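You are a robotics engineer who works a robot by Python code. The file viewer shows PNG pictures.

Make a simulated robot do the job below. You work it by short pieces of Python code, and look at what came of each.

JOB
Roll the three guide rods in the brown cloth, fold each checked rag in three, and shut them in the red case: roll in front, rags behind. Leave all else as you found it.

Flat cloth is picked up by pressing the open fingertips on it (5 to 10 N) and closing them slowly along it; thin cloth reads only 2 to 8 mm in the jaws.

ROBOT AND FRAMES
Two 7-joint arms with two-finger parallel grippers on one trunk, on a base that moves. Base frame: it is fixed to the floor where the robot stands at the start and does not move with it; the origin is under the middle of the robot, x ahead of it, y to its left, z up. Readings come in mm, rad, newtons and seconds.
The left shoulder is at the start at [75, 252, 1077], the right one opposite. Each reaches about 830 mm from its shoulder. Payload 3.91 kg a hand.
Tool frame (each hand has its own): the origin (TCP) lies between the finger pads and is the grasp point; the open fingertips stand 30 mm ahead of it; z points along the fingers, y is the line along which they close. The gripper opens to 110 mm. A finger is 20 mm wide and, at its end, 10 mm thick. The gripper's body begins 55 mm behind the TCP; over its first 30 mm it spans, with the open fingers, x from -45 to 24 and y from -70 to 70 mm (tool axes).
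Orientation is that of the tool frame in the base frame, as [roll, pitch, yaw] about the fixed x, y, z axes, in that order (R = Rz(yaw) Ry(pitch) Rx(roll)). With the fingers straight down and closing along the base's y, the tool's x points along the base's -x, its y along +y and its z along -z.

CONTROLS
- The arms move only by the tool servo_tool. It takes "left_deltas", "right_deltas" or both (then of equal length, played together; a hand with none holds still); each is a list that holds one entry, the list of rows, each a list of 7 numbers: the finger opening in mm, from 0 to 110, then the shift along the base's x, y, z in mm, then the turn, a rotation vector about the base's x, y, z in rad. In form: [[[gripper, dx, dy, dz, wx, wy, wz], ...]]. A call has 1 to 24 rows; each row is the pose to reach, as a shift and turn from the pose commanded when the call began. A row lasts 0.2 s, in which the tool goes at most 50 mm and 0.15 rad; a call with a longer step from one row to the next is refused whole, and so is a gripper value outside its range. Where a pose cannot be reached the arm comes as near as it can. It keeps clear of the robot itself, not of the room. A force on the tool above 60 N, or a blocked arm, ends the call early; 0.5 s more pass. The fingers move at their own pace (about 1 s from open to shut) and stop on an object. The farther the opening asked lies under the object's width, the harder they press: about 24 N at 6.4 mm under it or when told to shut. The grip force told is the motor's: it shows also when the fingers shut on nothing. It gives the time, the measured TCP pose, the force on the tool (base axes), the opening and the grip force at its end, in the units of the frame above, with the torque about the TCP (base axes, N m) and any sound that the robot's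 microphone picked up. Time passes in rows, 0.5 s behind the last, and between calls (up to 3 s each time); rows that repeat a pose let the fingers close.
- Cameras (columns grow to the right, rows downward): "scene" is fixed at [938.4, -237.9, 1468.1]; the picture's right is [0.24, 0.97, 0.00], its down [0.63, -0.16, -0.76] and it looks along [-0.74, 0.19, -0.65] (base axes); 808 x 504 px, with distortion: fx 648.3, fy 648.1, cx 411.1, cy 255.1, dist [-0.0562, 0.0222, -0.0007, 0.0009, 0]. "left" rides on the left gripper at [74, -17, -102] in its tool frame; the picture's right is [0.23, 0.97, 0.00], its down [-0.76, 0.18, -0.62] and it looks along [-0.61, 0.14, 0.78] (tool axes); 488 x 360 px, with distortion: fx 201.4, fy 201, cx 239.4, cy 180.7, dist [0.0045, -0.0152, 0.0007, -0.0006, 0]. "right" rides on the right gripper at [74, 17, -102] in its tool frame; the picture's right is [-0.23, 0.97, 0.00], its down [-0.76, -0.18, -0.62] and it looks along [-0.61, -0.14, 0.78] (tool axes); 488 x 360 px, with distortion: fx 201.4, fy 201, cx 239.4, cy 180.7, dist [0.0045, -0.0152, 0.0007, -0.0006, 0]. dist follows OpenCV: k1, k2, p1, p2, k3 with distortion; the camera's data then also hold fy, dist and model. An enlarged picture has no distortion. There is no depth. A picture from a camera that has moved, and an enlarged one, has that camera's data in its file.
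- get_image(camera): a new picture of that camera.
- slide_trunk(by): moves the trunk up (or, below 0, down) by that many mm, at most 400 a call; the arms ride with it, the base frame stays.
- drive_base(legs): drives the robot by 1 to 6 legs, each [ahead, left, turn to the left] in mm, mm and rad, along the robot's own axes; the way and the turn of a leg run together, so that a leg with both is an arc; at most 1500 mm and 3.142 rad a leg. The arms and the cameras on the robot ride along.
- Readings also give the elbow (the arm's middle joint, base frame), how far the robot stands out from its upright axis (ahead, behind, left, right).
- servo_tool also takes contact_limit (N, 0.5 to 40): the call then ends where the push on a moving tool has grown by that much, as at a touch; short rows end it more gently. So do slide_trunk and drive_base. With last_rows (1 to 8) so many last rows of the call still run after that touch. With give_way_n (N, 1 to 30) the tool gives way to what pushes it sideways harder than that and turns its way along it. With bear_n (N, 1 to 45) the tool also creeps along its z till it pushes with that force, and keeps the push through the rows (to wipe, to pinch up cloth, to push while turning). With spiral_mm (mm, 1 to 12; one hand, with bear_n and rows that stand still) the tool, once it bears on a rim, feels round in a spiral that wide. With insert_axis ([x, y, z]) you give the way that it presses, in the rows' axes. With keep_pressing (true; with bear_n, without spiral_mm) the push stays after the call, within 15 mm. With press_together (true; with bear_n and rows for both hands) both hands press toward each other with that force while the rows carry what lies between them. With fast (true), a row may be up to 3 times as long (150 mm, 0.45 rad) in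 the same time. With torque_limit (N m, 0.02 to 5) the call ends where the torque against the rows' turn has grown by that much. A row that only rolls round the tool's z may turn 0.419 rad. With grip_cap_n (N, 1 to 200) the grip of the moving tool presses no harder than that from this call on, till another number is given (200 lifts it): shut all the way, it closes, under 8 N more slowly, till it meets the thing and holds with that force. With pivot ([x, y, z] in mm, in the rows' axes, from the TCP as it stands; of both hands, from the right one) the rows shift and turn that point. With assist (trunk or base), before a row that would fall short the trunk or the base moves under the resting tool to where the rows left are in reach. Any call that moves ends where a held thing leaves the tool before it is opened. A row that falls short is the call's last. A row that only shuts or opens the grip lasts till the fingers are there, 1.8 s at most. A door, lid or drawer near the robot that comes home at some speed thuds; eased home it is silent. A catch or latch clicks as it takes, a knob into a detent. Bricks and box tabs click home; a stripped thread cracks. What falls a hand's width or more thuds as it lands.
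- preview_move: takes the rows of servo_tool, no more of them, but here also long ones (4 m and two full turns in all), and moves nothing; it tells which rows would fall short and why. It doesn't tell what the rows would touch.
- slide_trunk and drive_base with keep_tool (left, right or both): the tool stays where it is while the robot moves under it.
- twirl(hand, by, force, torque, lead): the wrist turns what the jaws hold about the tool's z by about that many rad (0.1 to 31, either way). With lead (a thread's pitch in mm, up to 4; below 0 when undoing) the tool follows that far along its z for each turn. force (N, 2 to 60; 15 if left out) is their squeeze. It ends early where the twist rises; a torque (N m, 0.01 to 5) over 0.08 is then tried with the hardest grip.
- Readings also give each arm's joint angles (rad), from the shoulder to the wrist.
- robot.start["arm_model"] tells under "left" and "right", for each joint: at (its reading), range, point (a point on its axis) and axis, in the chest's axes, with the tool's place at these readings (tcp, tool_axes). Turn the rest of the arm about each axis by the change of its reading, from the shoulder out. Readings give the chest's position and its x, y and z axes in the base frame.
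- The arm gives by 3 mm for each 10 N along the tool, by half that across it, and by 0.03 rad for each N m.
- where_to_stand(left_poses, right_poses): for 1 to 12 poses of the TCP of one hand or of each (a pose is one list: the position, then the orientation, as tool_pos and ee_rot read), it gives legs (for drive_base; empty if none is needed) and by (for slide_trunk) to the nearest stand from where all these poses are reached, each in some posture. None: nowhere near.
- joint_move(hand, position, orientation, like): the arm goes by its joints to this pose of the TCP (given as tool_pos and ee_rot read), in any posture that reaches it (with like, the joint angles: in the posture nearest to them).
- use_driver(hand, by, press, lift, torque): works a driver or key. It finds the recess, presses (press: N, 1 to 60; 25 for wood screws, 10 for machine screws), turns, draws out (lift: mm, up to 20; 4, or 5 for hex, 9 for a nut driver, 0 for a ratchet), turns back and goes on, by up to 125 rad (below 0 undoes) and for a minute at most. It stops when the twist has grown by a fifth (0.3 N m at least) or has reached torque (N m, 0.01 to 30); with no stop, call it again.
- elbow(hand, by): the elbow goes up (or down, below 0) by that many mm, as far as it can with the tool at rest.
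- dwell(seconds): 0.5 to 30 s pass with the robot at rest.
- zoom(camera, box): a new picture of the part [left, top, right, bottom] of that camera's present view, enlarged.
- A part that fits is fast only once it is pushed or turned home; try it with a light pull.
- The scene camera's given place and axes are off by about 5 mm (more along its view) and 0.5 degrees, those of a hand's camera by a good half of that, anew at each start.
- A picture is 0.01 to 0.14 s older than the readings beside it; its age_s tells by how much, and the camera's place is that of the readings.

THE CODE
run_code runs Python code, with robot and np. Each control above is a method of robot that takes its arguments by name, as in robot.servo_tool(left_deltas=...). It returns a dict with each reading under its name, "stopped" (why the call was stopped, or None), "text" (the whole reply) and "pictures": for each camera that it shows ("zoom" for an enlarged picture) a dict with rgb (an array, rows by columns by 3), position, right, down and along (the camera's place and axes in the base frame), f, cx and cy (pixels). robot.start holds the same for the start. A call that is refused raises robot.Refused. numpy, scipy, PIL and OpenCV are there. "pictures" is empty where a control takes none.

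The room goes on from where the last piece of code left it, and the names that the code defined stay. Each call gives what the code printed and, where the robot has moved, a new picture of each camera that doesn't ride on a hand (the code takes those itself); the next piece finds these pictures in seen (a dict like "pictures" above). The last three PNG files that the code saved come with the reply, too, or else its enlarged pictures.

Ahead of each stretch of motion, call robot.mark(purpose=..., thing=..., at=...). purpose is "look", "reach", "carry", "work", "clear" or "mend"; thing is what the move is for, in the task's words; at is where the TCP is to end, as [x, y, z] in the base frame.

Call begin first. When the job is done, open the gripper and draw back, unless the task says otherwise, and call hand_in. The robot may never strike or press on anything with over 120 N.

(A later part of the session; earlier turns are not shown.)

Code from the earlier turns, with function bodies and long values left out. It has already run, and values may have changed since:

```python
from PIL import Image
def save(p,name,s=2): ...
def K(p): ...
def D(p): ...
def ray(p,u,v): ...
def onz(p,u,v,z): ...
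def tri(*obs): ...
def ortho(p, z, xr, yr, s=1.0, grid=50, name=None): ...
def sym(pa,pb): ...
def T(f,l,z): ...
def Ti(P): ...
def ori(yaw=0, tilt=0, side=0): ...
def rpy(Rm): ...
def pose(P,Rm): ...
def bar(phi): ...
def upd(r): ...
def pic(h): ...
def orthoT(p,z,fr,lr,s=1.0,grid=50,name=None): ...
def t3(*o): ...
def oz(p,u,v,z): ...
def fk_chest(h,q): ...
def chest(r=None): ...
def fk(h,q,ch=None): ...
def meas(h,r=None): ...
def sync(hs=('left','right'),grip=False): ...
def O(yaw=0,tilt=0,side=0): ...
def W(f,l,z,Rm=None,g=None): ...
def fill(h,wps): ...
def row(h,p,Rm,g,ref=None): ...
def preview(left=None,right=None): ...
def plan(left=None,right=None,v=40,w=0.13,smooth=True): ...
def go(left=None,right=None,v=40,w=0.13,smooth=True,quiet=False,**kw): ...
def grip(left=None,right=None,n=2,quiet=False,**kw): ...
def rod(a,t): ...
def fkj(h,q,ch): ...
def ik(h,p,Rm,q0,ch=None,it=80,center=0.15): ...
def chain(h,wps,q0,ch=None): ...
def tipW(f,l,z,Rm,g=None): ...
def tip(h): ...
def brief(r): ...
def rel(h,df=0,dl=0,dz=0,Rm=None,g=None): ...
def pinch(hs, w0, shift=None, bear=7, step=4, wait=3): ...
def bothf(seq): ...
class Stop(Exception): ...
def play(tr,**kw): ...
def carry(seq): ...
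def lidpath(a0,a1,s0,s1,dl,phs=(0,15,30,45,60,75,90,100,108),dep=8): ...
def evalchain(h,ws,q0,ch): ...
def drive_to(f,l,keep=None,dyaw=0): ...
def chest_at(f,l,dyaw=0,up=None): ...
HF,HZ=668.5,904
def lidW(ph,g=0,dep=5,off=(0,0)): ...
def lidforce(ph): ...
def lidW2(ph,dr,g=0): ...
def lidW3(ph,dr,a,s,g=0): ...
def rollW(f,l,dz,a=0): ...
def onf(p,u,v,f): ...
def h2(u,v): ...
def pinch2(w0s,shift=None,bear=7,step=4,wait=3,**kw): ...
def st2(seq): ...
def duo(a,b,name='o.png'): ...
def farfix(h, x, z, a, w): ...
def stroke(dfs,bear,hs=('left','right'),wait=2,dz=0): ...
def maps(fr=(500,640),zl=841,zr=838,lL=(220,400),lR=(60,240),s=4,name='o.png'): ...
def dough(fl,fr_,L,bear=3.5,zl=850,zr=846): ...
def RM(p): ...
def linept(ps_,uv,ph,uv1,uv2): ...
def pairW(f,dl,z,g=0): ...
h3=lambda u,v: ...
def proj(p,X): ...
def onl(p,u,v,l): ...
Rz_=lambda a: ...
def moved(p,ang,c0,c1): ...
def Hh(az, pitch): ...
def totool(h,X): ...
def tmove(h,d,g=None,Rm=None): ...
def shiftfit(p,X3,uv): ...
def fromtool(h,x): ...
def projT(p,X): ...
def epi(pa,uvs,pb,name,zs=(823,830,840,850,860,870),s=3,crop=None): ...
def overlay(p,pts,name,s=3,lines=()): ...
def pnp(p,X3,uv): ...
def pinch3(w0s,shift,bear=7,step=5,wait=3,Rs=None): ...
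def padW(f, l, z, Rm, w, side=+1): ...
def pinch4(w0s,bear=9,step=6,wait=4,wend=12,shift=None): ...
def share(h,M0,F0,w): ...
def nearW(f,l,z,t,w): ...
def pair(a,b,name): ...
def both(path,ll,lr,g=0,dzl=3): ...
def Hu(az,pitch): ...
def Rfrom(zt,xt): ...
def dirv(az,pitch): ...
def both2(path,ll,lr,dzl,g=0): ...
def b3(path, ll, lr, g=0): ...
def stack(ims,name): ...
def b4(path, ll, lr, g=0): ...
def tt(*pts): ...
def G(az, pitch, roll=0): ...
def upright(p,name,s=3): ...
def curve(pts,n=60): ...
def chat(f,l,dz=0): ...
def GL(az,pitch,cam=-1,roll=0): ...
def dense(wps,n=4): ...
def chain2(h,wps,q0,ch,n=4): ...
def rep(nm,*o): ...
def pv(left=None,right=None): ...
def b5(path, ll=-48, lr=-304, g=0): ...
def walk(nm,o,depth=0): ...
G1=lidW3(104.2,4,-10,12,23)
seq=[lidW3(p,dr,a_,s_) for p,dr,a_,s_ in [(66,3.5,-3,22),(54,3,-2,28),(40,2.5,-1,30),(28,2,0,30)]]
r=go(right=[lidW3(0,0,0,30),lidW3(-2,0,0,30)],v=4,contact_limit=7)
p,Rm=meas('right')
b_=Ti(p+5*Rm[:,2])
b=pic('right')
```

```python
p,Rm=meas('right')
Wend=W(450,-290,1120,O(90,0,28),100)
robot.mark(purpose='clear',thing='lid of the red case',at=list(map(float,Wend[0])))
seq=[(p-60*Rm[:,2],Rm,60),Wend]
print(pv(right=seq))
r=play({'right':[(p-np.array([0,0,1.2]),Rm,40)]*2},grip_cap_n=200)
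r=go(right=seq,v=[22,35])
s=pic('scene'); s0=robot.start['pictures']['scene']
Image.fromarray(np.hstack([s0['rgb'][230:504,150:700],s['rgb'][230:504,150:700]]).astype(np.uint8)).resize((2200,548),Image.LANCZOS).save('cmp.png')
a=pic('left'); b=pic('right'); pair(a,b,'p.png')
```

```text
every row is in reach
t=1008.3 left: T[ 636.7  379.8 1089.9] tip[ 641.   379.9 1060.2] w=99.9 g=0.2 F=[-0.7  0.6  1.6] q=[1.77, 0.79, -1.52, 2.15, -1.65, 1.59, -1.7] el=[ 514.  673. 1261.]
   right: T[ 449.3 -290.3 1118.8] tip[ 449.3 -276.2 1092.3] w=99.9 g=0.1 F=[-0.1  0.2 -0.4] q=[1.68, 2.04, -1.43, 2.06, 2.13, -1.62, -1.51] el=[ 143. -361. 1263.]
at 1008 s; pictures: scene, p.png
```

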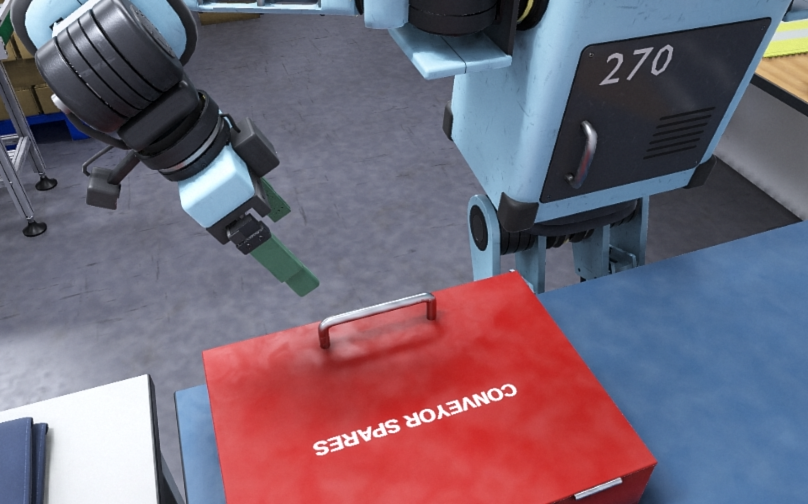

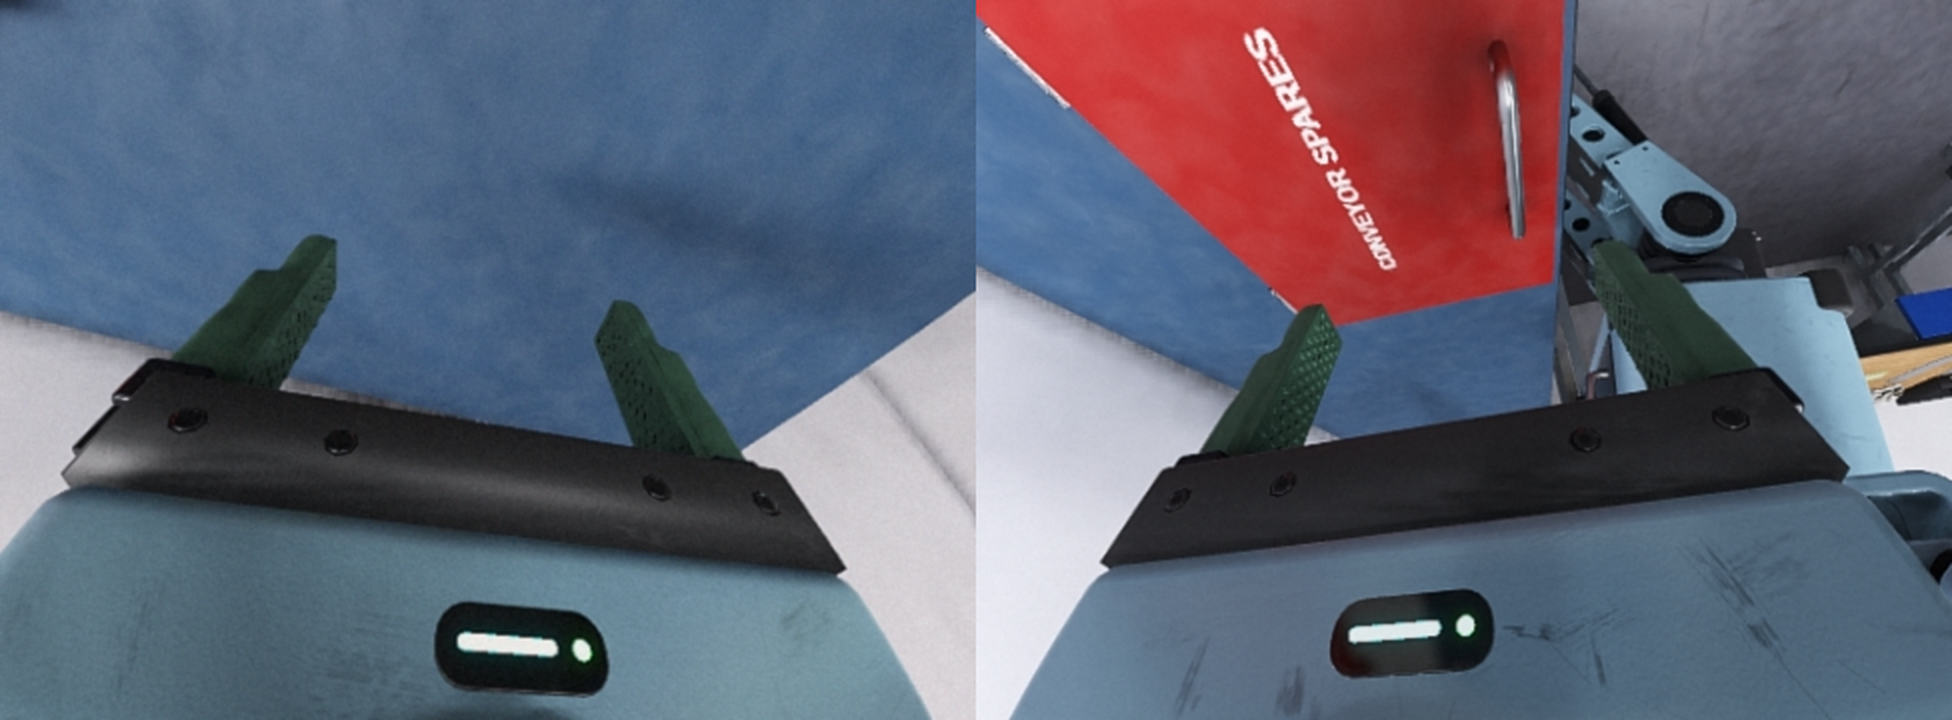

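```python
im=np.vstack([s0['rgb'][250:504,0:700],s['rgb'][250:504,0:700]]).astype(np.uint8)
Image.fromarray(im).resize((1400,1016),Image.LANCZOS).save('cmp2.png')
import cv2
def shift(box):
    x0,y0,x1,y1=box; g0=cv2.cvtColor(s0['rgb'].astype(np.uint8),cv2.COLOR_RGB2GRAY).astype(np.float32); g1=cv2.cvtColor(s['rgb'].astype(np.uint8),cv2.COLOR_RGB2GRAY).astype(np.float32)
    res=cv2.matchTemplate(g1[y0-8:y1+8,x0-8:x1+8],g0[y0:y1,x0:x1],cv2.TM_CCOEFF_NORMED); k=np.unravel_index(res.argmax(),res.shape); return (k[1]-8,k[0]-8),round(float(res.max()),2)
print('text',shift((305,380,525,460)),'front-right corner',shift((190,340,225,370)),'hinge',shift((570,455,660,495)))
```

```text
text ((np.int64(0), np.int64(0)), 0.92) front-right corner ((np.int64(0), np.int64(-5)), 0.75) hinge ((np.int64(1), np.int64(0)), 0.96)
at 1008 s; pictures: cmp2.png
```

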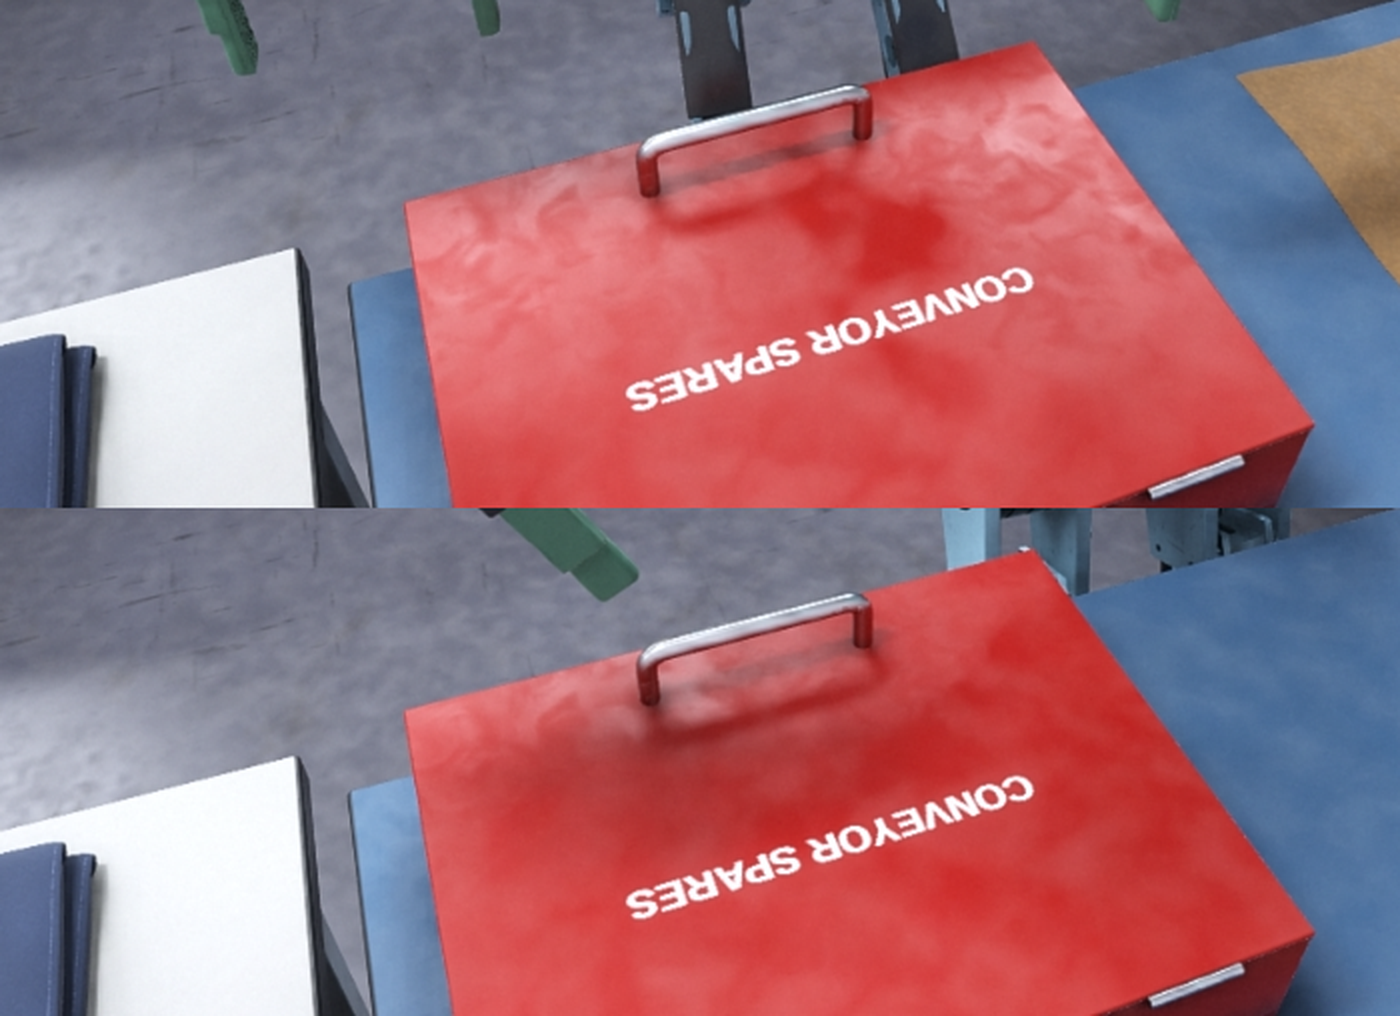

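Request:
hand_in()

```text
Handed in.
```

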